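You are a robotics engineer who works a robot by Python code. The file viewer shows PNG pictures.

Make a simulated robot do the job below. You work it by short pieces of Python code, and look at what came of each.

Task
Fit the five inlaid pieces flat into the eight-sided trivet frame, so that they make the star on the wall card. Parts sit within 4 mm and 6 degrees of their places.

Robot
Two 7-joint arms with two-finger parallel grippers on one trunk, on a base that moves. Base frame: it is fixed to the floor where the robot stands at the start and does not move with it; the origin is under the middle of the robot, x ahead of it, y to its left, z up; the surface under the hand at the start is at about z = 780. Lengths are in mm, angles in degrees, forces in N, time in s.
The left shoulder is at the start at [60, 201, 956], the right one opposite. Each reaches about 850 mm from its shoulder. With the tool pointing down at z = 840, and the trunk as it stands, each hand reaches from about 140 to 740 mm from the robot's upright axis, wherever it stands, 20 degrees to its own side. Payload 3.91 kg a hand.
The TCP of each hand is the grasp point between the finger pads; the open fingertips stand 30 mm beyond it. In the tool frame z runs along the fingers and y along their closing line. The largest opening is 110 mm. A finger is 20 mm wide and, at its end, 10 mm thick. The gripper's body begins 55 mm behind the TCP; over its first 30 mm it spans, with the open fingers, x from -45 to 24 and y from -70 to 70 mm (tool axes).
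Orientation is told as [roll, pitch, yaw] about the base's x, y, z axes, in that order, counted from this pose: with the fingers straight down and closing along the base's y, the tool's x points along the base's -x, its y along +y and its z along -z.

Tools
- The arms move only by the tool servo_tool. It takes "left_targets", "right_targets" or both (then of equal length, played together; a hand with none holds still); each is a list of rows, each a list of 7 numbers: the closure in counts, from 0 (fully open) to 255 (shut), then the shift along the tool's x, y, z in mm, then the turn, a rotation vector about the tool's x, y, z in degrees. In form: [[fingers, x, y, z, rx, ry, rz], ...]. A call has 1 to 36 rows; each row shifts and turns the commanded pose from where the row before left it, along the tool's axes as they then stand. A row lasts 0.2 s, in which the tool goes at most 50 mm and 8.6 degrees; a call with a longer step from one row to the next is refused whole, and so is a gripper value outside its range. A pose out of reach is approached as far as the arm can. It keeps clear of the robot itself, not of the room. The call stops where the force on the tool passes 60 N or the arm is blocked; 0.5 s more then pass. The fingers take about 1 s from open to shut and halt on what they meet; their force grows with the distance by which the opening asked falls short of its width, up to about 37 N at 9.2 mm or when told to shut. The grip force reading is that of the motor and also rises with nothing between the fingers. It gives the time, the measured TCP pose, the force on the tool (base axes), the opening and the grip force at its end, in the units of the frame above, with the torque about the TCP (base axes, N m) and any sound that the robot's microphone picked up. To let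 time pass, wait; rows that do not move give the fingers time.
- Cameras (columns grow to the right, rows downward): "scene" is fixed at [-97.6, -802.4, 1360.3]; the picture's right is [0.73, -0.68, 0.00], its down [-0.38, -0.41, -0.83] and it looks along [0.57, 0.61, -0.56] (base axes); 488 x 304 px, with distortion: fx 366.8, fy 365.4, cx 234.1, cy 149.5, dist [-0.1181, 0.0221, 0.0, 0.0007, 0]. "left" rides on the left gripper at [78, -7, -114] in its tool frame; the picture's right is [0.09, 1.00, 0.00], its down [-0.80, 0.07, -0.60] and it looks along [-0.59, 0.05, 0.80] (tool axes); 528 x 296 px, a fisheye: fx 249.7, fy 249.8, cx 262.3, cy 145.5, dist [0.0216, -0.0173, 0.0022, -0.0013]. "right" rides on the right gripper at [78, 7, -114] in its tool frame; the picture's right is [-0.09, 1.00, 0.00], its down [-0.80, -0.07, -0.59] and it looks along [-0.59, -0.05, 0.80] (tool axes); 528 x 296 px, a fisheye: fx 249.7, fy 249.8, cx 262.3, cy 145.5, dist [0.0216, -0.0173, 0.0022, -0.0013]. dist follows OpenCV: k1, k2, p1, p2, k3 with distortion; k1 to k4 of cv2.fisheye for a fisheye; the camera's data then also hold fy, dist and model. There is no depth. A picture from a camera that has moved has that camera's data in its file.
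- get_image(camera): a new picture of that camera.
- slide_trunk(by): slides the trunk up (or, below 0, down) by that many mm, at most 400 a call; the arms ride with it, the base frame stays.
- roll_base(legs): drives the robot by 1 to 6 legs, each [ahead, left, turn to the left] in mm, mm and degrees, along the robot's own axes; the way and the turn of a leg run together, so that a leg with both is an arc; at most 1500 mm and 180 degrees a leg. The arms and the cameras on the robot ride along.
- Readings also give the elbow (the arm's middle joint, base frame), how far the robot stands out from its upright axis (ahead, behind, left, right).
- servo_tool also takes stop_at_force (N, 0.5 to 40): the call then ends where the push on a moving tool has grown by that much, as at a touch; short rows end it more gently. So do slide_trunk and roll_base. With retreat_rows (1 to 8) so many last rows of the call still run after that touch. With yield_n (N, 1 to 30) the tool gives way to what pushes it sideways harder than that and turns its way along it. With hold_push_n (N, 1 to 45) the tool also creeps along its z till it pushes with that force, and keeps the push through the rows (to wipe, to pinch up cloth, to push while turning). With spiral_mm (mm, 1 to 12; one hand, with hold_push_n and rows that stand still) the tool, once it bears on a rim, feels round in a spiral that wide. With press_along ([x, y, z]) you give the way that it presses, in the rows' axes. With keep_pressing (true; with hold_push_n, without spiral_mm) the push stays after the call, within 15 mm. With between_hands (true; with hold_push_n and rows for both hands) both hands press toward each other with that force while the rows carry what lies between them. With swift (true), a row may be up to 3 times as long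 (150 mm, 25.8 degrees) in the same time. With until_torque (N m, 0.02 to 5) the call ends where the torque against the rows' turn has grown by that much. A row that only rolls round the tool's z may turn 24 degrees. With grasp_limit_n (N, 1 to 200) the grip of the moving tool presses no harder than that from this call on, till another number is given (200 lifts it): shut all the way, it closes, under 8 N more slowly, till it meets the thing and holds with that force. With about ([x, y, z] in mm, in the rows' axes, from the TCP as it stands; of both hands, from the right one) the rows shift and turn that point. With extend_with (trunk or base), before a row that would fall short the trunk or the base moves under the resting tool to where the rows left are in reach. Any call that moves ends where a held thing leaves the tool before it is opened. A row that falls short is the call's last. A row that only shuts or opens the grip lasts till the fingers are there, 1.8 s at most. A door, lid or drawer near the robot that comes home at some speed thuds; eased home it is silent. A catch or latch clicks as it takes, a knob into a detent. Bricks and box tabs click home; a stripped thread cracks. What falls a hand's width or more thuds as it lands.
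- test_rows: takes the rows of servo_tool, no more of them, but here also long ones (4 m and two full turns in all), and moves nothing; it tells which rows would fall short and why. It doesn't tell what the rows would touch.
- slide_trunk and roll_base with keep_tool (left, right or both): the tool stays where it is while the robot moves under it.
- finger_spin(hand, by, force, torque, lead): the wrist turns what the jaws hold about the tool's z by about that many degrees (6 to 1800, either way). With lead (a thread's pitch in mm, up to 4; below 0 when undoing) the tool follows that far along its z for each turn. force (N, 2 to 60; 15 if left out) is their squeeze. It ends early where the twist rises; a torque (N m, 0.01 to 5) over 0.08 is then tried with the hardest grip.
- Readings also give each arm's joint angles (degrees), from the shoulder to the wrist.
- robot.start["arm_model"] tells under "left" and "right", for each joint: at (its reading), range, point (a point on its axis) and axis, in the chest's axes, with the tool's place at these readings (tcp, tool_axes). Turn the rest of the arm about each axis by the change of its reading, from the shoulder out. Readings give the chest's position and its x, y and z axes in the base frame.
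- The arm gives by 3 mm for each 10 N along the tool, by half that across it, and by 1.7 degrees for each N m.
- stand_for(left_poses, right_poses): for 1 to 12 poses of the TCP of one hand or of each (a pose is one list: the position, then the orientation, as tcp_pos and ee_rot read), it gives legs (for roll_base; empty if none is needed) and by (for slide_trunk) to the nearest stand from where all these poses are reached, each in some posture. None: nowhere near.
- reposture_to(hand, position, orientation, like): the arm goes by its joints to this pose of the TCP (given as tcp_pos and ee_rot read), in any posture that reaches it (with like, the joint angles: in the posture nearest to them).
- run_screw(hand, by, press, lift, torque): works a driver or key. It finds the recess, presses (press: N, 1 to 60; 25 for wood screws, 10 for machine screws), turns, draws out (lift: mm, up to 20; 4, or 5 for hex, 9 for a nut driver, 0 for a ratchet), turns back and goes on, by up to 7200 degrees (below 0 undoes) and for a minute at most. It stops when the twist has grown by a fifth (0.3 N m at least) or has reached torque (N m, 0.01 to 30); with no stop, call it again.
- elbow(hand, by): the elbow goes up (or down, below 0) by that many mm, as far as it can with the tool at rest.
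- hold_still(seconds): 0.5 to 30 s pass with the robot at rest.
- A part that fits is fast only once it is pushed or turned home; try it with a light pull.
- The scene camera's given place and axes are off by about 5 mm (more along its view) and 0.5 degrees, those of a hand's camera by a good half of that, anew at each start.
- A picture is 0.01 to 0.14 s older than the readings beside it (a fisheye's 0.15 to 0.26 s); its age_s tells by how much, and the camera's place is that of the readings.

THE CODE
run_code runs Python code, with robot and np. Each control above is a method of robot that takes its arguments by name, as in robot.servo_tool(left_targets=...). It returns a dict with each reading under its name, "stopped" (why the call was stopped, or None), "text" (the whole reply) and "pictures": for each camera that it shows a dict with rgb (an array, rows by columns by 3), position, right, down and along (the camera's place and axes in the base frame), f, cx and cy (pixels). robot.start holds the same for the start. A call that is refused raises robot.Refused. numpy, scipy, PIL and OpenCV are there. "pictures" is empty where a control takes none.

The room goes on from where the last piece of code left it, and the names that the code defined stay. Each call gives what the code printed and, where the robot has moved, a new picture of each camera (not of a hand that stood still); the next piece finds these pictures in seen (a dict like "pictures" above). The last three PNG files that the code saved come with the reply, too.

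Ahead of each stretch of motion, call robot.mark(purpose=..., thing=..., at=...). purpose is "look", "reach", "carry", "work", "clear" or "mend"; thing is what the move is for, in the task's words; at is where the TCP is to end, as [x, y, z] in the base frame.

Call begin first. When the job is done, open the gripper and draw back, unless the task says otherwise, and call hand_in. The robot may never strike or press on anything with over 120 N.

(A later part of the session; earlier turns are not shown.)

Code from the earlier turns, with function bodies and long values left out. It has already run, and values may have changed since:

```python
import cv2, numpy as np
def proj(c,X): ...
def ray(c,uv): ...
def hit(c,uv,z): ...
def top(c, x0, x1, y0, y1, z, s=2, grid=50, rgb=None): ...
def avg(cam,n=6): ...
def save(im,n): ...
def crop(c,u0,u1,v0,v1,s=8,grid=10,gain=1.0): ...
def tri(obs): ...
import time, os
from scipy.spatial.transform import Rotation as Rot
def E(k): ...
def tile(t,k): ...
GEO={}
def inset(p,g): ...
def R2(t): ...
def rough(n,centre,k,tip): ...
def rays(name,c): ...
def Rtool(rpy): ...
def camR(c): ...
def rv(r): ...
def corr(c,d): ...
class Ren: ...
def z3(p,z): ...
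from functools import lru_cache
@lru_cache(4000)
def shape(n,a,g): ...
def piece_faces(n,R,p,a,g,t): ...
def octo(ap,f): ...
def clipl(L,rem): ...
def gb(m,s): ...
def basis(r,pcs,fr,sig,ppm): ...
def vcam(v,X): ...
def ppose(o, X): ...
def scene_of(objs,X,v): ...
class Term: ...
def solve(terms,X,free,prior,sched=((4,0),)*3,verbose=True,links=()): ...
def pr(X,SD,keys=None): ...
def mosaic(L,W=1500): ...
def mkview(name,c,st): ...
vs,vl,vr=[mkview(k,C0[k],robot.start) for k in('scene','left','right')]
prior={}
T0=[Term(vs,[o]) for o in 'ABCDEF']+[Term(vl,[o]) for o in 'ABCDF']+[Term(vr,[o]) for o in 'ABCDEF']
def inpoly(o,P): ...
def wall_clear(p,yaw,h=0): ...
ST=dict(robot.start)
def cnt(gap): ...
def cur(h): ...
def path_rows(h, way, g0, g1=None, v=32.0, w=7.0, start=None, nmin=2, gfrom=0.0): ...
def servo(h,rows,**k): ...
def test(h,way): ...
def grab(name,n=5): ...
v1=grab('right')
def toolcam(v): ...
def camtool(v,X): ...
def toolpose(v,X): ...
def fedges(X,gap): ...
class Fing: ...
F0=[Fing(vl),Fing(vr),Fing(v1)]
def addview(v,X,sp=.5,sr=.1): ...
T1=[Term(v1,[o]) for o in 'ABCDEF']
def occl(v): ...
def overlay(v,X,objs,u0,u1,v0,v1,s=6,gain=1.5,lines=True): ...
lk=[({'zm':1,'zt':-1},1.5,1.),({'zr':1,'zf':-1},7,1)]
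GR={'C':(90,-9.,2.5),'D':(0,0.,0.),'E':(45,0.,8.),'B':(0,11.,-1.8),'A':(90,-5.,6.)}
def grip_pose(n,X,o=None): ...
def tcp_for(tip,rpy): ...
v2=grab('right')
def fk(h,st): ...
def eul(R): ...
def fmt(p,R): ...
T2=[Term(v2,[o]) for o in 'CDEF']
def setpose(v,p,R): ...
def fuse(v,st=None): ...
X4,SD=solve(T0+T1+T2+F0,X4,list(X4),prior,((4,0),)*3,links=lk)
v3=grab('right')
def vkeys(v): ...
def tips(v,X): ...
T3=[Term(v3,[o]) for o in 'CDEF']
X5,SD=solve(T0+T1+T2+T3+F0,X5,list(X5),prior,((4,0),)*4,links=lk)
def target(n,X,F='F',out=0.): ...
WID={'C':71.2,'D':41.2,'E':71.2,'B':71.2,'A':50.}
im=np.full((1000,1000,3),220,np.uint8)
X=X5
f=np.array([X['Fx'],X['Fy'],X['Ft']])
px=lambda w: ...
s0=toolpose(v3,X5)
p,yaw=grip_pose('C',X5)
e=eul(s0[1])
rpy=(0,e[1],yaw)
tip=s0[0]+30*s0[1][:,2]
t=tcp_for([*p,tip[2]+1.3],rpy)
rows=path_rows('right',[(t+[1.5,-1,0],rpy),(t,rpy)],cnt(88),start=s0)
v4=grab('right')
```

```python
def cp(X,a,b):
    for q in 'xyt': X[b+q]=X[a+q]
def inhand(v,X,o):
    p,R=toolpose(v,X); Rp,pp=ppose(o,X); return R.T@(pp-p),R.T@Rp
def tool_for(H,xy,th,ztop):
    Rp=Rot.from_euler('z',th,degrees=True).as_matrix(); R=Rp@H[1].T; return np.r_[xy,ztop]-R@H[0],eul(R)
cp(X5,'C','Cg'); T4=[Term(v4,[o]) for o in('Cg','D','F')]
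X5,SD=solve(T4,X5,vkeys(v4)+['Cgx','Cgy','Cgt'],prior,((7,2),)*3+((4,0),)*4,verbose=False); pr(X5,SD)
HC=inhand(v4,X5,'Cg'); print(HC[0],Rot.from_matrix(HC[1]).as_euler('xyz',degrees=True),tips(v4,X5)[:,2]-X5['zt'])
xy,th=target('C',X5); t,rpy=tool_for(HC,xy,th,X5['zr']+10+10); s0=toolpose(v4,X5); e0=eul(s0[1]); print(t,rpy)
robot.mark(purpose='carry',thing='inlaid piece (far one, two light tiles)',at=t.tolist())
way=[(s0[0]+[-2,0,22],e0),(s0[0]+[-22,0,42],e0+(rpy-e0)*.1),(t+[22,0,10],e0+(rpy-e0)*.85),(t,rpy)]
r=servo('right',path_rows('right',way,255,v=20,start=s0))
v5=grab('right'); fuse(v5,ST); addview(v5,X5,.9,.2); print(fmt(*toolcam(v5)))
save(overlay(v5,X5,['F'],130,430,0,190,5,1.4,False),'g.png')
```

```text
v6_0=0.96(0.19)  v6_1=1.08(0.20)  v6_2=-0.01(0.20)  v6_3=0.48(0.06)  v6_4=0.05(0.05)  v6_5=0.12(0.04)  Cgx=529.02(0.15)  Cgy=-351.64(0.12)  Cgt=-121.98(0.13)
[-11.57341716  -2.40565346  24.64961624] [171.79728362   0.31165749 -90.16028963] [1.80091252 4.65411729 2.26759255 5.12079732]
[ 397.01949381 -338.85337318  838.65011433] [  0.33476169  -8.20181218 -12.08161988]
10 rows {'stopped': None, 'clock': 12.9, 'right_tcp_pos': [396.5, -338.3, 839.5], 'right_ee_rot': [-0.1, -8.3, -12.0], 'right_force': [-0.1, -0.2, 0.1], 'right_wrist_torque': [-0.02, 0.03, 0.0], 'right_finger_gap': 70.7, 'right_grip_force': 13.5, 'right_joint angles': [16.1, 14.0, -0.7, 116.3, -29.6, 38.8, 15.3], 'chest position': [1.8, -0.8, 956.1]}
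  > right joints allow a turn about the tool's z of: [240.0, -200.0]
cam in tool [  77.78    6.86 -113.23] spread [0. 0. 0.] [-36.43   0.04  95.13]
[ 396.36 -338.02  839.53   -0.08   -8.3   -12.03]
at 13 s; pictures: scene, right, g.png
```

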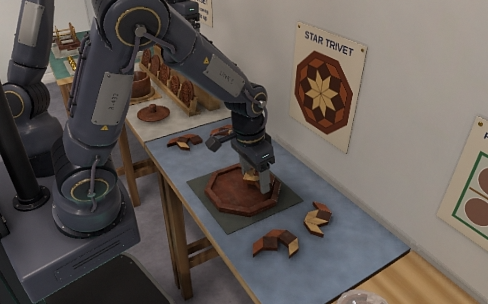

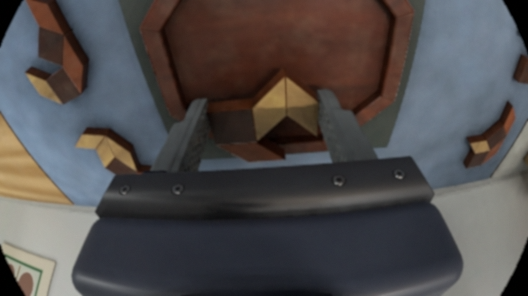

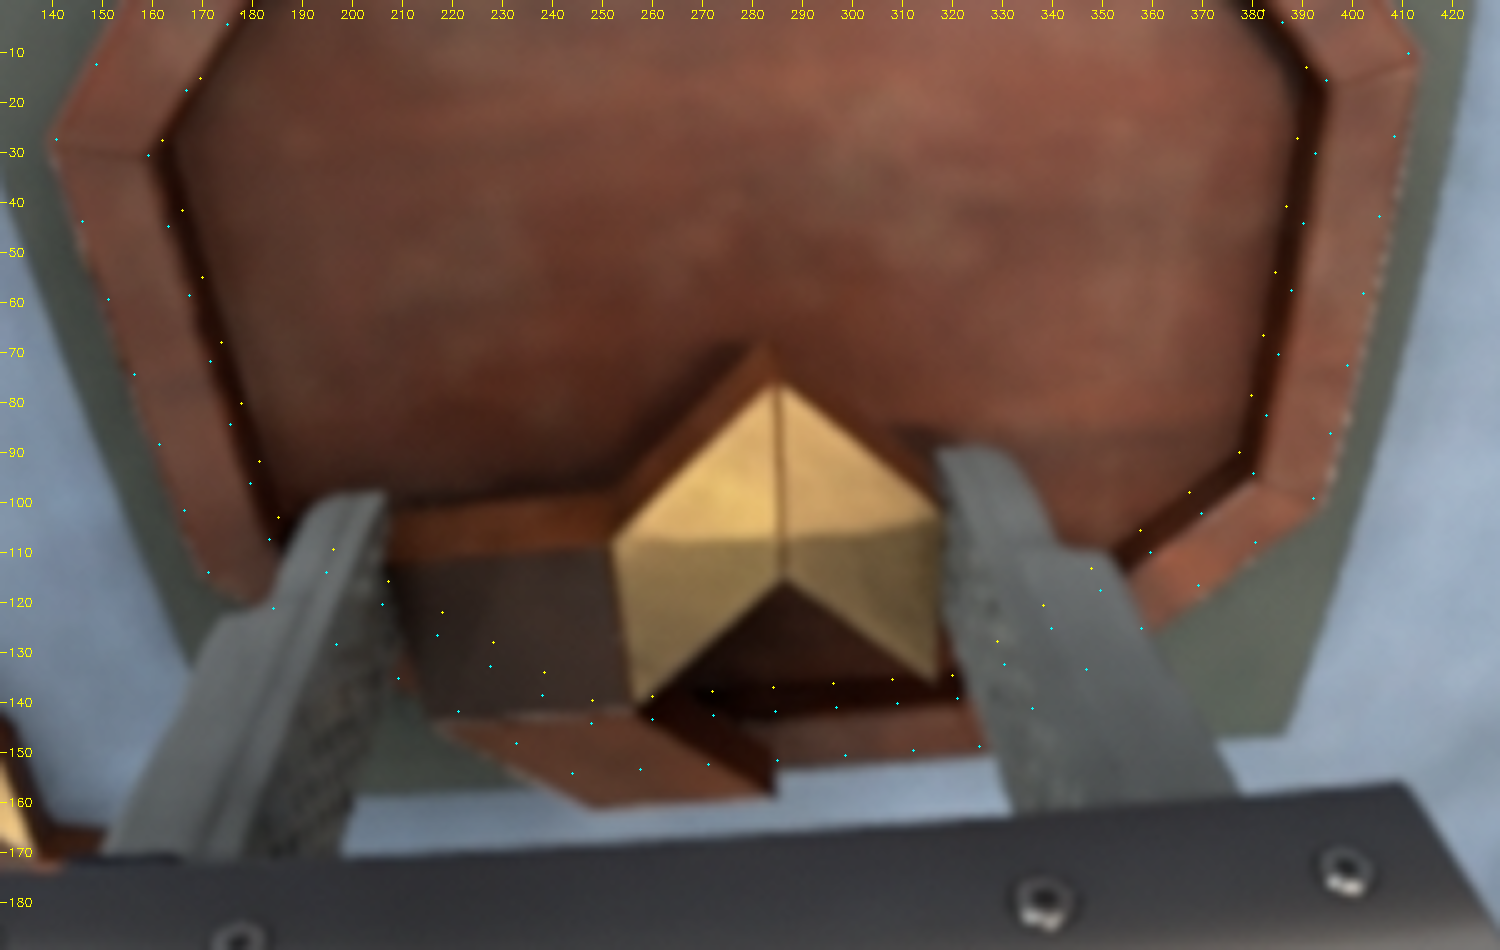

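```python
def heldmask(v,X,n,H,d=5):
    ct=camtool(v,X); m=np.zeros(v['c']['rgb'].shape[:2],np.uint8); T,Sd=piece_faces(n,H[1],H[0],X['a'],0.,X['t'])
    for q in T+Sd: cv2.fillPoly(m,[np.int32(np.round(proj(ct,q)))],1)
    return cv2.dilate(m,np.ones((d,d),np.uint8))
v5['extra']=heldmask(v5,X5,'C',HC)
T5=[Term(v5,[o]) for o in 'FDEA']; F0.append(Fing(v5,use=[2,3,5]))
X6,SD=solve(T5,X5,vkeys(v5),prior,((6,1.5),)*3+((4,0),)*2,verbose=False)
TA=T0+T1+T2+T3+T4+T5
X6,SD=solve(TA+F0,X6,list(X6),prior,((4,0),)*4,links=lk)
pr(X6,SD,list(X6)[:51]); print(fmt(*toolpose(v5,X6)),tips(v3,X6)[:,2]-X6['zt'])
for t_ in T5: t_.prep(X6)
save(T5[0].show(X6,2),'h.png'); save(overlay(v5,X6,['F'],130,430,0,170,5,1.9,False),'g.png')
HC=inhand(v4,X6,'Cg'); xy,th=target('C',X6); print(tool_for(HC,xy,th,X6['zr']+20))
```

```text
sc 200.2 step 1.05 scene0
sc 200.5 step 0.41 scene0
sc 200.4 step 0.32 scene2
sc 200.4 step 0.1 zf
a=29.99(0.05)  g=0.60(0.02)  t=10.69(0.06)  zt=779.24(0.68)  zm=783.40(0.84)  zf=790.40(0.70)  zr=796.93(0.66)  ai=73.66(0.13)  ao=85.63(0.15)  Fx=378.10(0.43)  Fy=-318.57(0.38)  Ft=-12.11(0.09)  sigscene=0.33(0.04)  sigleft=0.67(0.03)  sigright=0.99(0.02)  Ax=536.90(0.60)  Ay=-86.95(0.52)  At=-142.61(0.13)  Bx=408.28(0.60)  By=-44.57(0.57)  Bt=-56.62(0.21)  Ex=312.22(0.50)  Ey=-488.75(0.51)  Et=-226.43(0.11)  Cx=528.63(0.46)  Cy=-350.67(0.40)  Ct=-122.18(0.11)  Dx=430.17(0.48)  Dy=-505.42(0.50)  Dt=-383.28(0.11)  scene0=-1.95(1.25)  scene1=-3.57(0.86)  scene2=-13.05(1.54)  scene3=-0.26(0.04)  scene4=-0.07(0.07)  scene5=0.16(0.07)  left0=1.09(0.49)  left1=2.24(0.50)  left2=7.03(0.63)  left3=-0.01(0.18)  left4=0.14(0.16)  left5=-0.02(0.11)  right0=0.47(0.27)  right1=2.70(0.27)  right2=-0.72(0.67)  right3=-0.24(0.08)  right4=-0.10(0.09)  right5=-0.11(0.08)  fw=9.64(0.12)  fg=0.52(0.19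)  v1_0=1.01(0.66)
[ 396.62 -337.68  838.84   -0.06   -8.36  -12.03] [0.39761221 3.39272059 0.75406812 3.74917651]
(array([ 396.822364  , -338.20357864,  839.34911946]), array([  0.45061879,  -8.26650061, -12.15305191]))
at 13 s; pictures: h.png, g.png
```

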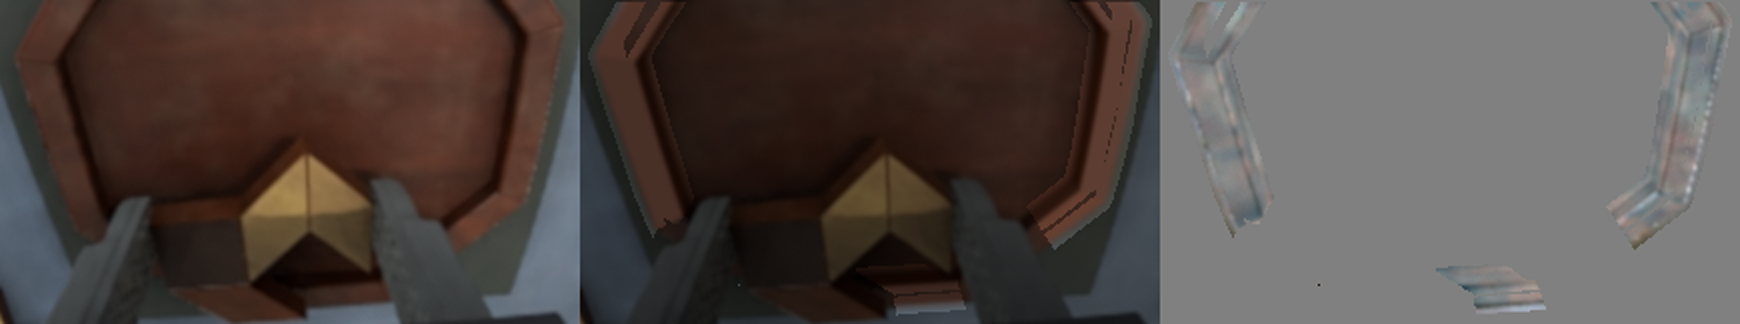

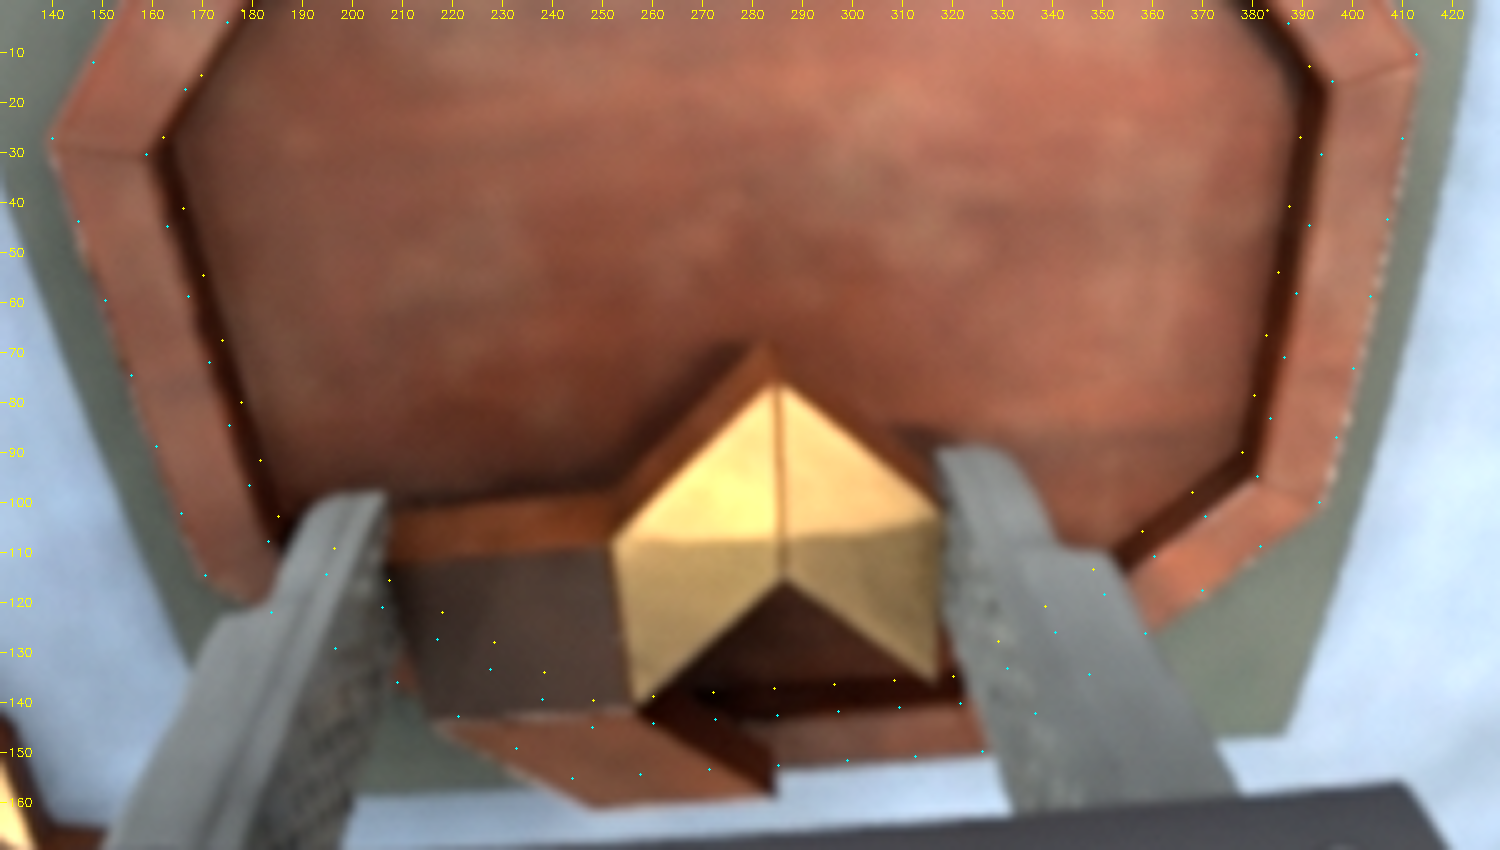

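```python
XC=X6
def lower_rows(h,s0,t,rpy,g,z_fix,extra,step=1.0,fast=4.0):
    # correct sideways while sinking to z_fix, then straight down to t, then 'extra' more in small steps
    t1=np.r_[t[:2],z_fix]; rows=path_rows(h,[(t1,rpy)],g,start=s0,v=5,nmin=2); dn=Rtool(rpy).T@[0,0,-1.]; d=z_fix-t[2]-2.5
    if d>0:
        n=int(np.ceil(d/fast)); rows+=[[g,*(dn*d/n),0,0,0]]*n
    rows+=[[g,*(dn*step),0,0,0]]*int(np.ceil((min(d,0)+2.5+extra)/step)); return rows
xy,th=target('C',X6,out=.4); t,rpy=tool_for(HC,xy,th,X6['zf']+X6['t']); s0=toolpose(v5,X6); print(t,rpy)
robot.mark(purpose='carry',thing='inlaid piece (far one, two light tiles)',at=t.tolist())
r=servo('right',lower_rows('right',s0,t,rpy,255,s0[0][2]-5,3),stop_at_force=3)
v6=grab('right'); fuse(v6,ST); addview(v6,X6,.9,.2); print(fmt(*toolcam(v6)))
v6['extra']=heldmask(v6,X6,'C',HC); T6=[Term(v6,[o]) for o in 'FDE']
X6,SD=solve(T6,X6,vkeys(v6),prior,((6,1.5),)*3+((4,0),)*3,verbose=False)
def heldworld(v,X,H):
    p,R=toolpose(v,X); return np.r_[p+R@H[0],Rot.from_matrix(R@H[1]).as_euler('xyz',degrees=True)].round(2)
print('piece',heldworld(v6,X6,HC),'target',xy,th,X6['zf']+X6['t'])
save(overlay(v6,X6,['F'],110,430,0,170,5,1.9,False),'g.png')
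```

```text
[ 397.14106042 -338.44530699  823.51169825] [  0.45061879  -8.26650061 -12.15305191]
12 rows {'stopped': "stopped in row 12 (right hand): the force on the tool changed by as much as was asked; the commanded pose now lies on the row's line, as far along as the tool got", 'clock': 15.8, 'right_tcp_pos': [396.1, -339.3, 823.6], 'right_ee_rot': [0.4, -8.4, -12.0], 'right_force': [-0.3, -0.1, 0.2], 'right_wrist_torque': [-0.01, 0.0, -0.01], 'right_finger_gap': 70.7, 'right_grip_force': 13.6, 'right_joint angles': [17.0, 16.1, -1.5, 116.9, -30.1, 35.5, 15.1], 'chest position': [1.7, -0.8, 956.1]}
  > right joints allow a turn about the tool's z of: [240.0, -200.0]
  > stopped in row 12 (right hand): the force on the tool changed by as much as was asked; the commanded pose now lies on the row's line, as far along as the tool got
cam in tool [  76.39    6.3  -111.41] spread [0. 0. 0.] [-36.56  -0.11  95.21]
[ 396.68 -339.93  823.04    0.35   -8.46  -12.08]
piece [ 411.26 -345.14  799.73    0.23   -0.03 -102.1 ] target [ 411.12903572 -343.62464946] -102.1138915439024 801.0898060823819
at 16 s; pictures: scene, right, g.png
```

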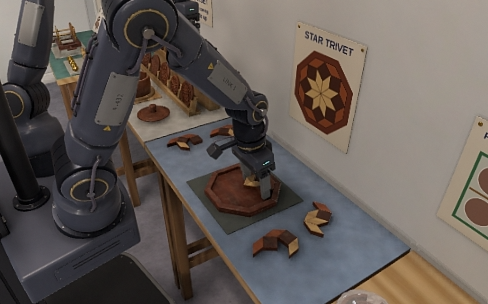

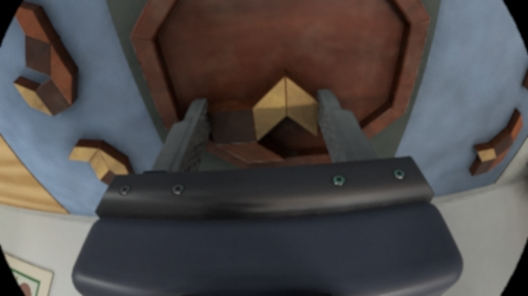

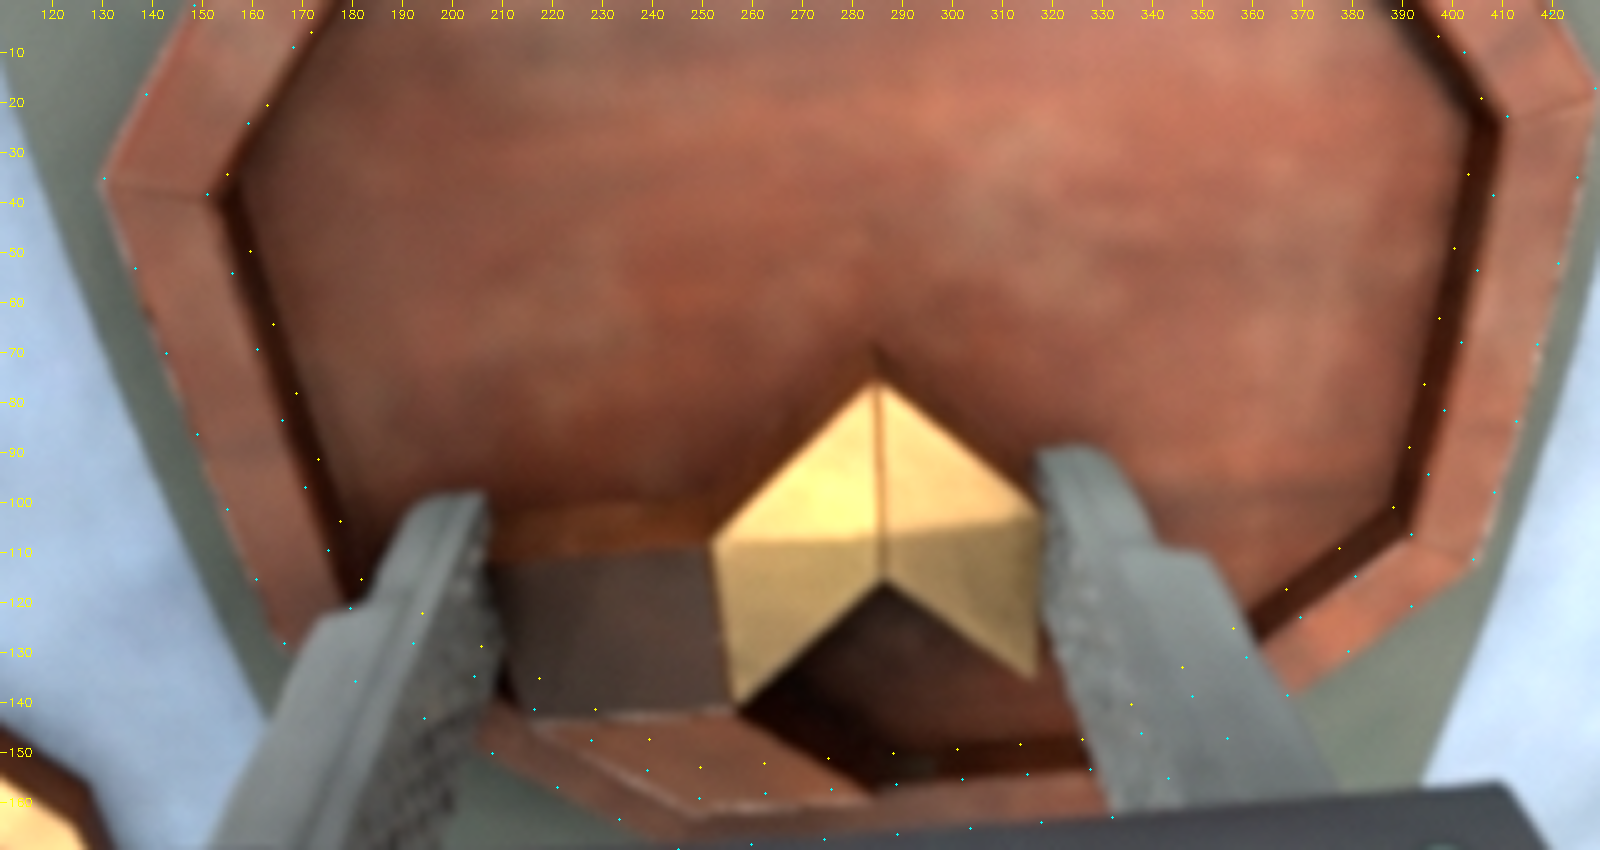

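```python
F0.append(Fing(v6,use=[2,3,5])); TA+=T6
X7,SD=solve(TA+F0,X6,list(X6),prior,((4,0),)*3,links=lk)
pr(X7,SD,list(X7)[:51]); HC=inhand(v4,X7,'Cg')
for v in(v1,v2,v3,v4,v5,v6): print(fmt(*toolpose(v,X7)),fmt(*toolcam(v)))
print('piece',heldworld(v5,X7,HC),heldworld(v6,X7,HC),'target',target('C',X7),target('C',X7,out=.4))
```

```text
sc 215.2 step 0.64 scene2
sc 215.5 step 0.27 scene0
sc 215.4 step 0.16 scene0
a=29.97(0.05)  g=0.60(0.02)  t=10.80(0.05)  zt=779.25(0.62)  zm=783.33(0.81)  zf=790.36(0.63)  zr=796.94(0.61)  ai=73.70(0.12)  ao=85.65(0.15)  Fx=378.15(0.41)  Fy=-317.84(0.34)  Ft=-12.25(0.08)  sigscene=0.33(0.04)  sigleft=0.66(0.03)  sigright=1.00(0.01)  Ax=537.10(0.57)  Ay=-86.46(0.49)  At=-142.69(0.13)  Bx=408.56(0.57)  By=-43.97(0.54)  Bt=-56.66(0.21)  Ex=312.19(0.47)  Ey=-487.92(0.47)  Et=-226.48(0.10)  Cx=528.60(0.44)  Cy=-350.09(0.37)  Ct=-122.24(0.10)  Dx=430.03(0.46)  Dy=-504.63(0.46)  Dt=-383.32(0.10)  scene0=-2.96(1.15)  scene1=-4.00(0.87)  scene2=-12.29(1.50)  scene3=-0.26(0.04)  scene4=-0.03(0.07)  scene5=0.19(0.06)  left0=1.25(0.49)  left1=2.16(0.48)  left2=7.09(0.61)  left3=-0.04(0.17)  left4=0.09(0.16)  left5=-0.01(0.11)  right0=0.75(0.25)  right1=2.66(0.26)  right2=-0.69(0.64)  right3=-0.25(0.08)  right4=-0.18(0.08)  right5=-0.08(0.07)  fw=9.64(0.11)  fg=0.50(0.18)  v1_0=1.42(0.65)
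[ 383.71 -377.3   950.22   -0.07   -2.18  -12.16] [ 382.59 -378.68  951.23   -0.21   -1.95  -12.23]
[ 512.88 -339.05  859.31    0.35   -7.63  -31.22] [ 514.94 -340.75  857.67    0.37   -7.77  -31.67]
[ 521.61 -342.16  811.04    0.25   -8.61  -32.63] [ 520.73 -344.56  811.04    0.19   -8.63  -32.64]
[ 517.49 -340.94  812.44    0.5    -8.27  -32.12] [ 516.95 -342.71  811.9     0.17   -8.67  -32.08]
[ 396.68 -337.05  838.94   -0.02   -8.34  -12.01] [ 396.36 -338.02  839.53   -0.08   -8.3   -12.03]
[ 397.22 -339.3   822.2     0.46   -8.48  -12.1 ] [ 396.68 -339.93  823.04    0.35   -8.46  -12.08]
piece [ 410.64 -342.33  816.59    0.07   -0.51 -102.11] [ 411.27 -344.42  799.86    0.21   -0.04 -102.13] target (array([ 410.78767043, -342.71148036]), -102.24674053971981) (array([ 411.10580551, -342.95394701]), -102.24674053971981)
at 16 s; pictures: none, as the robot has not moved
```

```python
XC=X7
def nudge(h,d,g,yaw=0.,n=2,**k):
    R=Rtool(ST[h+'_ee_rot']); return servo(h,[[g,*(R.T@np.array(d,float)/n),*(R.T@[0,0,yaw/n])]]*n,**k)
def look(h,X,objs,held=None):
    v=grab(h); fuse(v,ST); addview(v,X,.9,.2)
    if held: v['extra']=heldmask(v,X,*held)
    T=[Term(v,o if isinstance(o,list) else [o]) for o in objs]
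    X2,SD=solve(T,X,vkeys(v),prior,((7,2),)*3+((5,1),)*2+((4,0),)*3,verbose=False); X.update(X2)
    print('tool',fmt(*toolpose(v,X)),'read',fmt(*toolcam(v)),'sc',[round(t.sc,1) for t in T if t.ok]); return v,T
robot.mark(purpose='carry',thing='inlaid piece (far one, two light tiles)',at=[397,-338,822.4])
r=nudge('right',[-.1,1.2,.2],255)
v7,T7=look('right',X7,'FDE',('C',HC)); print('piece',heldworld(v7,X7,HC))
```

```text
2 rows {'stopped': None, 'clock': 16.4, 'right_tcp_pos': [395.6, -339.6, 823.2], 'right_ee_rot': [0.4, -8.5, -12.0], 'right_force': [0.7, 0.2, 0.7], 'right_wrist_torque': [-0.03, 0.0, 0.06], 'right_finger_gap': 70.7, 'right_grip_force': 13.3, 'right_joint angles': [17.0, 16.0, -1.5, 117.1, -30.1, 35.4, 15.3], 'chest position': [1.8, -0.8, 956.1]}
  > right joints allow a turn about the tool's z of: [240.0, -200.0]
cam in tool [  77.29    5.97 -111.41] spread [0. 0. 0.] [-36.55  -0.04  95.15]
tool [ 397.05 -339.11  822.29    0.49   -8.52  -12.11] read [ 395.8  -339.93  822.67    0.39   -8.52  -12.12] sc [np.float64(4.4), np.float64(5.1), np.float64(4.7)]
piece [ 411.12 -344.22  799.97    0.25   -0.01 -102.14]
at 16 s; pictures: scene
```

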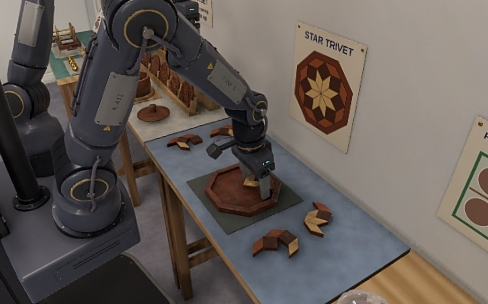

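```python
r=nudge('right',[0,1.3,0.],255)
v8,T8=look('right',X7,'FDE',('C',HC)); print('piece',heldworld(v8,X7,HC))
```

```text
2 rows {'stopped': None, 'clock': 16.9, 'right_tcp_pos': [396.4, -338.5, 823.2], 'right_ee_rot': [0.4, -8.5, -12.0], 'right_force': [0.3, 0.6, -1.1], 'right_wrist_torque': [-0.02, 0.03, -0.03], 'right_finger_gap': 70.7, 'right_grip_force': 13.8, 'right_joint angles': [16.7, 15.9, -1.5, 117.2, -30.3, 35.4, 15.6], 'chest position': [1.8, -0.8, 956.1]}
  > right joints allow a turn about the tool's z of: [240.0, -200.0]
cam in tool [  77.55    5.67 -113.37] spread [0. 0. 0.] [-36.42  -0.02  95.24]
tool [ 396.4  -338.23  822.27    0.48   -8.5   -12.13] read [ 396.18 -338.82  823.51    0.38   -8.52  -12.1 ] sc [np.float64(4.6), np.float64(5.8), np.float64(4.9)]
piece [ 410.46 -343.35  799.94    0.23   -0.02 -102.16]
at 17 s; pictures: scene
```

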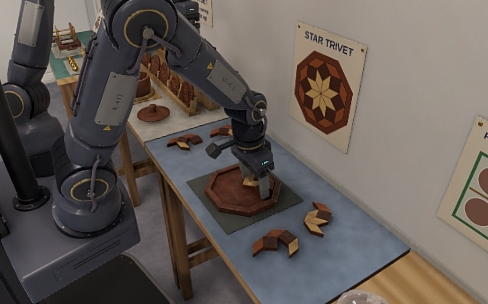

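```python
Cw=heldworld(v8,X7,HC); X7.update(Cinx=Cw[0],Ciny=Cw[1],Cint=Cw[5],Cinz=Cw[2])
s0=toolpose(v8,X7); e0=eul(s0[1]); ZP=X7['zt']+X7['t']
robot.mark(purpose='clear',thing='inlaid piece (far one, two light tiles)',at=(s0[0]+[0,0,22]).tolist())
up=s0[1].T@[0,0,1.]
r=servo('right',[[cnt(77),0,0,0,0,0,0]]*2+[[cnt(77),*(up*k),0,0,0] for k in(3,7,12)])
p,yaw=grip_pose('D',X7); rpy=np.array([0,0,yaw]); t=tcp_for([*p,ZP+18],rpy); print(t,rpy)
robot.mark(purpose='reach',thing='inlaid piece (three light tiles)',at=t.tolist())
s1=(s0[0]+[0,0,22],s0[1])
r=servo('right',path_rows('right',[(s1[0]+[5,-35,16],e0+(rpy-e0)*.25),(t+[0,0,20],rpy),(t,rpy)],cnt(57),v=26,start=s1))
v9,T9=look('right',X7,['D','E',['F','Cin']])
save(overlay(v9,X7,['D','F','Cin'],180,528,0,170,4,1.5,False),'g.png')
```

```text
5 rows {'stopped': None, 'clock': 18.8, 'right_tcp_pos': [396.8, -337.3, 844.9], 'right_ee_rot': [0.4, -8.4, -12.0], 'right_force': [-0.7, 0.1, 0.3], 'right_wrist_torque': [-0.03, 0.03, 0.01], 'right_finger_gap': 77.9, 'right_grip_force': 0.1, 'right_joint angles': [16.2, 13.2, -0.5, 116.1, -28.4, 39.5, 14.3], 'chest position': [1.7, -0.8, 956.1]}
  > right joints allow a turn about the tool's z of: [240.0, -200.0]
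[ 430.03129122 -504.63400377  838.05054897] [  0.           0.         -23.31989328]
10 rows {'stopped': None, 'clock': 21.2, 'right_tcp_pos': [432.7, -503.9, 837.3], 'right_ee_rot': [0.0, 0.3, -23.2], 'right_force': [-0.2, 0.3, 0.3], 'right_wrist_torque': [-0.01, 0.0, 0.02], 'right_finger_gap': 56.6, 'right_grip_force': 0.1, 'right_joint angles': [30.7, 27.9, -5.2, 83.4, -16.5, 58.3, -4.3], 'chest position': [2.0, -1.2, 956.1]}
  > right joints allow a turn about the tool's z of: [220.0, -180.0]
cam in tool [  78.81    6.08 -113.19] spread [0. 0. 0.] [-36.49  -0.01  95.05]
tool [ 432.16 -501.05  840.22   -0.55   -0.32  -23.33] read [ 431.66 -503.68  837.62   -0.03    0.27  -23.25] sc [np.float64(8.2), np.float64(6.0)]
at 21 s; pictures: scene, right, g.png
```

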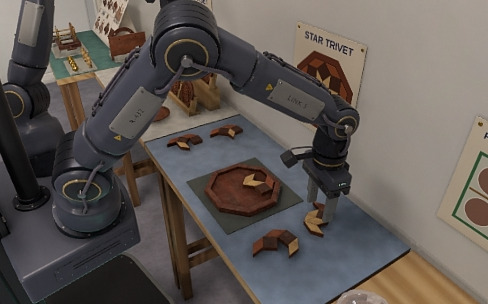

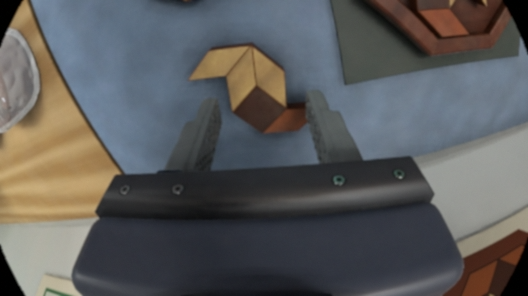

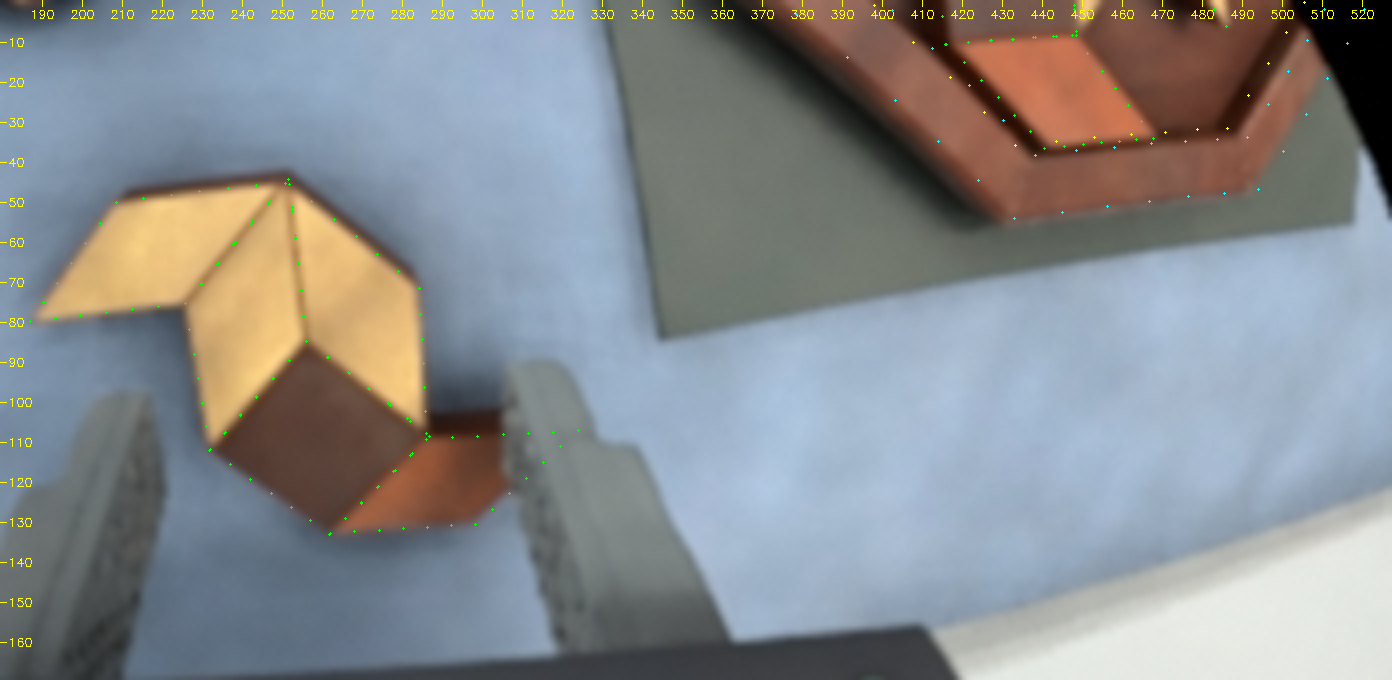

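```python
F0.append(Fing(v9)); TA+=T9
t0=time.time()
X8,SD=solve(TA+F0,X7,[k for k in X7 if k!='Cinz'],prior,((4,0),)*4,links=lk)
pr(X8,SD,list(X8)[:51]); print(time.time()-t0)
for v in(vr,v1,v2,v3,v4,v5,v6,v9): print(fmt(*toolpose(v,X8)),(fmt(*toolpose(v,X8))-fmt(*toolcam(v))).round(2))
print(tips(v9,X8)[:,2]-X8['zt']-X8['t'],tips(v9,X7)[:,2]-X7['zt']-X7['t'],inhand(v9,X8,'D')[0],inhand(v9,X7,'D')[0],tips(v3,X8)[:,2]-X8['zt']-X8['t'])
for t_ in T9: t_.prep(X8)
save(mosaic([t_.show(X8,3) for t_ in T9 if t_.ok],1500),'h.png')
```

```text
sc 229.6 step 1.55 Ciny
sc 227.4 step 0.6 zm
sc 227.5 step 0.26 zm
sc 227.5 step 0.13 scene1
a=30.04(0.04)  g=0.61(0.02)  t=10.82(0.05)  zt=777.77(0.45)  zm=781.81(0.68)  zf=789.39(0.46)  zr=795.74(0.43)  ai=73.84(0.11)  ao=85.72(0.13)  Fx=377.86(0.36)  Fy=-317.97(0.32)  Ft=-12.24(0.08)  sigscene=0.33(0.04)  sigleft=0.66(0.03)  sigright=0.99(0.01)  Ax=537.42(0.53)  Ay=-86.10(0.49)  At=-142.75(0.13)  Bx=408.56(0.55)  By=-43.39(0.53)  Bt=-56.73(0.21)  Ex=311.67(0.43)  Ey=-488.54(0.41)  Et=-226.53(0.10)  Cx=528.67(0.39)  Cy=-350.40(0.33)  Ct=-122.24(0.10)  Dx=429.80(0.41)  Dy=-505.37(0.40)  Dt=-383.33(0.10)  scene0=-2.94(1.19)  scene1=-2.91(0.77)  scene2=-13.94(1.37)  scene3=-0.26(0.04)  scene4=-0.03(0.07)  scene5=0.23(0.06)  left0=1.28(0.48)  left1=2.37(0.50)  left2=7.19(0.51)  left3=0.04(0.18)  left4=0.08(0.16)  left5=0.01(0.11)  right0=0.75(0.24)  right1=2.34(0.23)  right2=-0.58(0.52)  right3=-0.34(0.07)  right4=-0.18(0.08)  right5=-0.08(0.07)  fw=9.62(0.11)  fg=0.47(0.14)  v1_0=1.71(0.64)
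41.57374382019043
[ 313.36 -405.56 1086.35    0.17   -0.02   -0.02] [-0.63  1.79  0.24  0.15 -0.01 -0.03]
[ 383.32 -377.52  949.71   -0.07   -2.05  -12.19] [ 0.73  1.16 -1.52  0.14 -0.1   0.04]
[ 512.68 -339.16  858.49    0.36   -7.55  -31.23] [-2.26  1.59  0.82 -0.01  0.22  0.44]
[ 521.4  -342.27  810.16    0.28   -8.5   -32.62] [ 0.67  2.29 -0.88  0.09  0.13  0.02]
[ 517.28 -341.1   811.47    0.51   -8.17  -32.11] [ 0.33  1.61 -0.43  0.34  0.5  -0.03]
[ 396.24 -337.15  838.08   -0.02   -8.23  -12.04] [-0.12  0.87 -1.45  0.06  0.07 -0.01]
[ 396.76 -339.44  821.35    0.49   -8.38  -12.13] [ 0.08  0.49 -1.69  0.14  0.08 -0.05]
[ 431.41 -501.79  840.47   -0.14   -0.12  -23.16] [-0.25  1.89  2.85 -0.11 -0.39  0.09]
[21.9425079  21.98403105 21.7770214  21.81854455] [20.43414364 20.54452598 19.79687828 19.90726062] [ 0.18372601 -3.79480028 51.88968879] [ 0.81079839 -3.65734335 50.20245527] [-9.81931832 -6.86443563 -9.34387964 -6.38899695]
at 21 s; pictures: h.png
```

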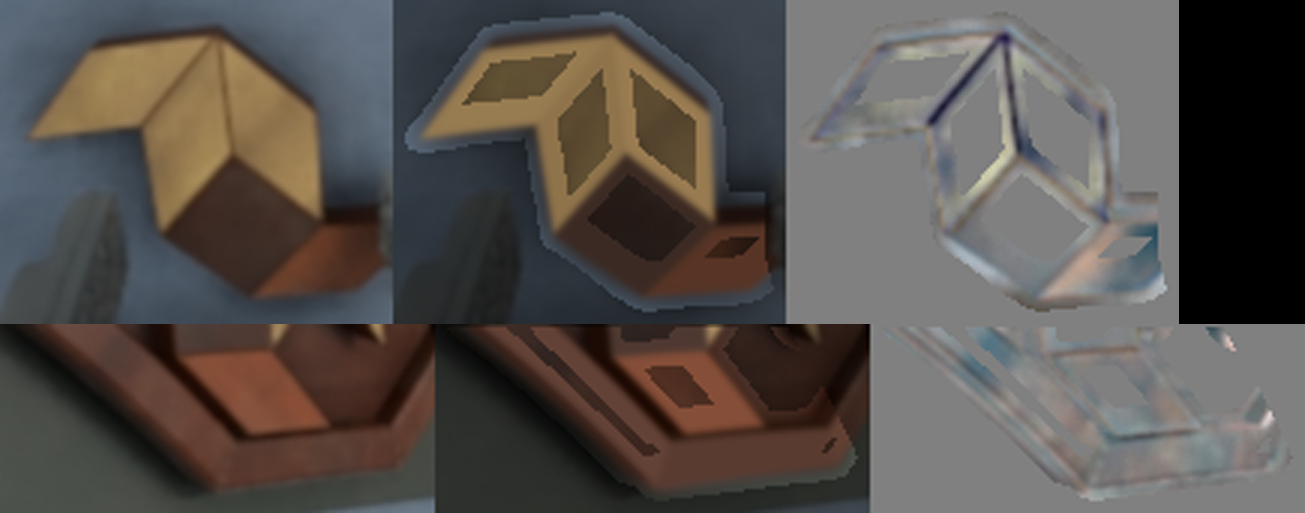

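```python
src2=r'''
@lru_cache(4000)
def shape2(n,a,g):
    T,o=shape(n,a,g); return [inset(q,0.5) for q in T]
class PF(tuple): pass
def piece_faces(n,R,p,a,g,t):
    T,o=shape(n,a,g)
    tops=[z3(q,0)@R.T+p for q in T]; A=z3(o,0)@R.T+p; B=z3(o,-t)@R.T+p; m=len(o)
    r=PF((tops,[np.array([B[i],B[(i+1)%m],A[(i+1)%m],A[i]]) for i in range(m)])); r.inl=[z3(q,0)@R.T+p for q in shape2(n,a,g)]; return r
def basis(r,pcs,fr,sig,ppm):
    rem=np.ones(r.sh,np.float32); tops=[];sides=[];seam=[]
    for P in pcs:
        T,Sd=P; tt=[r.face(q,False) for q in T]; tops+=tt; sides+=[r.face(q) for q in Sd]
        seam+=[a-r.face(q,False) for a,q in zip(tt,P.inl)]
    z=np.zeros(r.sh,np.float32); sides=[z if m is None else m for m in sides]
    rim=[];fs=[]
    if fr is not None:
        f,ai,ao,zr,zf,zm=fr; I=octo(ai,f); O=octo(ao,f)
        for k in range(8):
            j=(k+1)%8
            rim.append(r.face(z3(np.array([I[k],O[k],O[j],I[j]]),zr),False))
            fs.append(r.face(np.array([[*O[k],zm],[*O[j],zm],[*O[j],zr],[*O[k],zr]])))
            fs.append(r.face(np.array([[*I[j],zf],[*I[k],zf],[*I[k],zr],[*I[j],zr]])))
        fs=[z if m is None else m for m in fs]
    B=[]
    for L in (tops,rim,sides,fs):
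        L,rem=clipl(L,rem); B+=L
    sil=1-rem; U,V=np.meshgrid(np.linspace(-1,1,r.sh[1],dtype=np.float32),np.linspace(-1,1,r.sh[0],dtype=np.float32))
    a1=gb(sil,2.0*ppm); sh=gb(np.sum(B[len(tops)+len(rim):],0),3*ppm)
    regs=[rem]
    if fr is not None:
        op=r.face(z3(octo((ai+ao)/2,f),zr),False); regs=[rem*op,rem*(1-op)]
    B+=seam
    for g in regs: B+=[g,g*U,g*V,g*U*V,g*a1,g*sh]
    B=np.stack(B,-1)
    return gb(B,sig),0
GAM=1.0
def hp(s,A):
    m=s.m.astype(np.float32); sg=float(np.hypot(2.5,1.5*s.extra))
    return (A-0.93*gb(A*m[...,None],sg)/np.maximum(gb(m,sg),1e-4)[...,None])[s.m].astype(float)
def res(s,X,refit=False):
    B=hp(s,s.Bm(X))*s.W[:,None]
    if refit:
        s.I=hp(s,(128*(np.maximum(s.im,0)/128)**GAM).astype(np.float32))
        G=np.linalg.inv(B.T@B+3e-3*np.eye(B.shape[1])); s.co=G@(B.T@(s.I*s.W[:,None])); s.B=B; s.G=G
    return (s.I*s.W[:,None]-B@s.co).ravel()
Term.res=res
def show(s,X,z=4):
    r=np.zeros_like(s.im); r[s.m]=s.res(X,True).reshape(-1,3)/s.W[:,None]
    return cv2.resize(np.clip(np.hstack([s.im*1.3,128+5*r]),0,255).astype(np.uint8),None,fx=z,fy=z,interpolation=cv2.INTER_CUBIC)
Term.show=show
'''
exec(src2)
def single(t,X,o,free='xytz'):
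    Y=dict(X); Y.setdefault(o+'z',X['zt']+X['t']); Y,SD=solve([t],Y,[o+q for q in free]+['sig'+t.v['name'],'g','t'],{},((4,0),)*5,verbose=False)
    return np.array([Y[o+q] for q in 'xytz']+[Y['sig'+t.v['name']],Y['g'],Y['t'],t.sc,SD[o+'z']]).round(2)
for GAM in(1.0,1.6,2.2):
    print(GAM,'top',X8['zt']+X8['t'])
    for t_,o in((T2[0],'C'),(T3[0],'C'),(T4[0],'Cg'),(T9[0],'D'),(T1[4],'E'),(T0[6],'A')): print(o,single(t_,X8,o))
```

```text
1.0 top 788.5896386230456
C [ 528.44 -350.35 -122.34  789.1     0.88    0.36    8.64    2.58    0.23]
C [ 528.57 -350.32 -122.24  789.36    0.88    0.25    9.76    3.04    0.18]
Cg [ 528.67 -350.81 -122.23  789.63    0.84    0.17    9.56    3.06    0.23]
D [ 429.71 -505.47 -383.    788.7     0.85    0.27    7.54    3.29    0.27]
E [ 311.56 -487.7  -226.54  790.07    0.93    0.78    8.42    3.21    0.74]
A [ 535.86  -85.58 -142.48  792.04    0.72    0.79    7.74    3.28    1.99]
1.6 top 788.5896386230456
C [ 528.41 -350.34 -122.32  789.21    0.88    0.43    9.15    2.62    0.22]
C [ 528.44 -350.25 -122.25  789.52    0.89    0.33   10.1     3.09    0.18]
Cg [ 528.54 -350.74 -122.22  789.82    0.85    0.25    9.86    3.02    0.24]
D [ 429.7  -505.48 -383.03  788.7     0.89    0.32    8.01    3.94    0.26]
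E [ 311.51 -487.61 -226.47  790.47    0.9     0.79    8.77    3.77    0.75]
A [ 535.34  -85.44 -142.55  793.32    0.74    0.78    7.57    3.72    1.84]
2.2 top 788.5896386230456
C [ 528.43 -350.34 -122.29  789.21    0.87    0.5     9.69    2.59    0.23]
C [ 528.36 -350.22 -122.25  789.58    0.9     0.42   10.42    2.98    0.18]
Cg [ 528.39 -350.67 -122.23  789.98    0.86    0.33   10.19    2.82    0.25]
D [ 429.71 -505.49 -383.03  788.63    0.92    0.38    8.68    4.44    0.26]
E [ 311.49 -487.81 -226.34  790.26    0.87    0.71    8.81    4.08    0.79]
A [ 534.96  -85.35 -142.61  794.24    0.76    0.81    7.87    4.05    1.75]
at 21 s; pictures: none, as the robot has not moved
```

```python
GAM=1.3
print(v9['c']['age_s'])
def rest(s=.5):
    r=robot.hold_still(seconds=s); ST.update(r); return r
r=rest(); print(r['clock'],r['right_tcp_pos'],r['right_ee_rot'],r['right_joint angles'])
v10,T10=look('right',X8,['D','E',['F','Cin']])
print(tips(v10,X8)[:,2]-X8['zt']-X8['t'],np.abs(v10['c']['rgb']-v9['c']['rgb'])[40:135,190:290].mean())
```

```text
0.252
21.7 [432.9, -503.6, 837.5] [-0.1, 0.2, -23.2] [30.6, 27.9, -5.2, 83.4, -16.5, 58.3, -4.3]
cam in tool [  78.71    5.84 -113.34] spread [0. 0. 0.] [-36.43   0.07  95.02]
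tool [ 431.69 -502.28  835.73    0.18    0.02  -23.04] read [ 431.95 -503.25  837.87   -0.06    0.21  -23.21] sc [np.float64(4.0), np.float64(2.4)]
[17.04341186 17.03602242 17.25071182 17.24332238] 5.533537
at 22 s; pictures: scene
```

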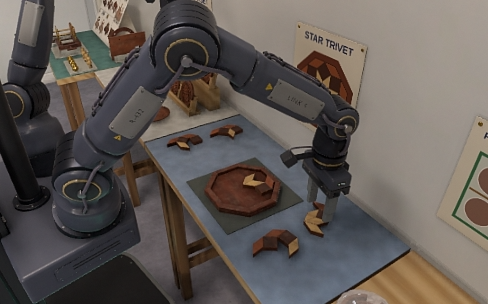

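```python
for v in(v1,v2,v5,v9):
    for i,k in enumerate(vkeys(v)): prior[k]=(0,4. if i<3 else .8)
TA=[t for t in TA if t.v is not v9]+T10; F0.append(Fing(v10))
prior.update(t=(10,.1),a=(30,.05),g=(.5,.1))
FIX=set(vkeys(v7)+vkeys(v8)+vkeys(v9))
X9,SD=solve(TA+F0,X8,[k for k in X8 if k not in FIX],prior,((4,0),)*5,links=lk)
pr(X9,SD,list(X9)[:51]+['Cinx','Ciny','Cint','Cinz'])
for v in(vr,v1,v2,v3,v4,v5,v6,v10): print(fmt(*toolpose(v,X9)),(fmt(*toolpose(v,X9))-fmt(*toolcam(v))).round(2))
print(tips(v10,X9)[:,2]-X9['zt']-X9['t'],tips(v3,X9)[:,2]-X9['zt']-X9['t'],target('C',X9),heldworld(v6,X9,inhand(v4,X9,'Cg')))
```

```text
sc 162.5 step 2.55 Cinz
sc 159.7 step 0.58 Cinz
sc 160.2 step 0.5 scene0
sc 160.5 step 0.48 scene0
sc 160.5 step 0.42 zf
a=29.99(0.03)  g=0.46(0.01)  t=10.23(0.05)  zt=779.17(0.43)  zm=783.52(0.56)  zf=791.44(0.44)  zr=796.99(0.42)  ai=73.84(0.09)  ao=85.54(0.10)  Fx=377.76(0.27)  Fy=-316.60(0.25)  Ft=-12.65(0.07)  sigscene=0.33(0.04)  sigleft=0.70(0.03)  sigright=0.93(0.01)  Ax=538.57(0.46)  Ay=-85.97(0.39)  At=-143.09(0.12)  Bx=410.09(0.48)  By=-42.04(0.44)  Bt=-57.23(0.20)  Ex=310.38(0.32)  Ey=-486.90(0.33)  Et=-226.41(0.09)  Cx=527.72(0.28)  Cy=-350.31(0.26)  Ct=-122.55(0.08)  Dx=428.21(0.30)  Dy=-504.30(0.30)  Dt=-383.26(0.08)  scene0=-4.14(1.06)  scene1=-4.74(0.80)  scene2=-12.43(1.11)  scene3=-0.31(0.04)  scene4=0.03(0.06)  scene5=0.62(0.06)  left0=1.91(0.48)  left1=2.12(0.51)  left2=7.40(0.48)  left3=-0.06(0.18)  left4=-0.13(0.16)  left5=0.13(0.11)  right0=1.39(0.25)  right1=2.74(0.25)  right2=-0.04(0.48)  right3=-0.16(0.08)  right4=-0.41(0.09)  right5=0.10(0.07)  fw=9.56(0.10)  fg=0.33(0.12)  v1_0=2.24(0.60)  Cinx=408.08(0.37)  Ciny=-342.88(0.50)  Cint=-102.41(0.13)  Cinz=803.83(0.76)
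[ 313.36 -405.15 1086.89    0.43   -0.03   -0.05] [-0.63  2.2   0.78  0.41 -0.02 -0.06]
[ 383.55 -376.73  950.91    0.07   -1.8   -12.27] [ 0.96  1.95 -0.32  0.28  0.15 -0.04]
[ 511.78 -339.01  858.94    0.36   -7.72  -31.26] [-3.16  1.74  1.27 -0.01  0.05  0.41]
[ 520.83 -342.39  809.96    0.05   -8.49  -32.7 ] [ 0.1   2.17 -1.08 -0.14  0.14 -0.06]
[ 516.63 -341.47  811.03    0.26   -8.2   -32.17] [-0.32  1.24 -0.87  0.09  0.47 -0.09]
[ 395.75 -335.77  839.3    -0.01   -8.24  -12.14] [-0.61  2.25 -0.23  0.07  0.06 -0.11]
[ 396.48 -338.29  822.56    0.54   -8.42  -12.33] [-0.2   1.64 -0.48  0.19  0.04 -0.25]
[ 430.16 -501.4   836.9     0.33    0.17  -23.08] [-1.79  1.85 -0.97  0.39 -0.04  0.13]
[17.33480163 17.27548235 17.71324178 17.6539225 ] [-10.62756156  -7.6750991  -10.55132571  -7.59886325] (array([ 410.24398746, -341.72096681]), -102.64582415786055) [ 410.27 -343.46  800.98    0.22    0.28 -102.56]
at 22 s; pictures: none, as the robot has not moved
```

```python
for t_ in TA: t_.prep(X9)
save(mosaic([t_.show(X9,3) for t_ in T0+T1 if t_.ok],1600),'h1.png')
save(mosaic([t_.show(X9,2) for t_ in T2+T3+T4+T5+T6+T10 if t_.ok],1600),'h2.png')
print([X9[k] for k in vkeys(vl)])
```

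```text
[2.236017069381159, 2.683794879703119, 0.5455484615652206, -0.327027073618856, 0.20596442382782928, 0.2959733392165419]
at 22 s; pictures: h1.png
```

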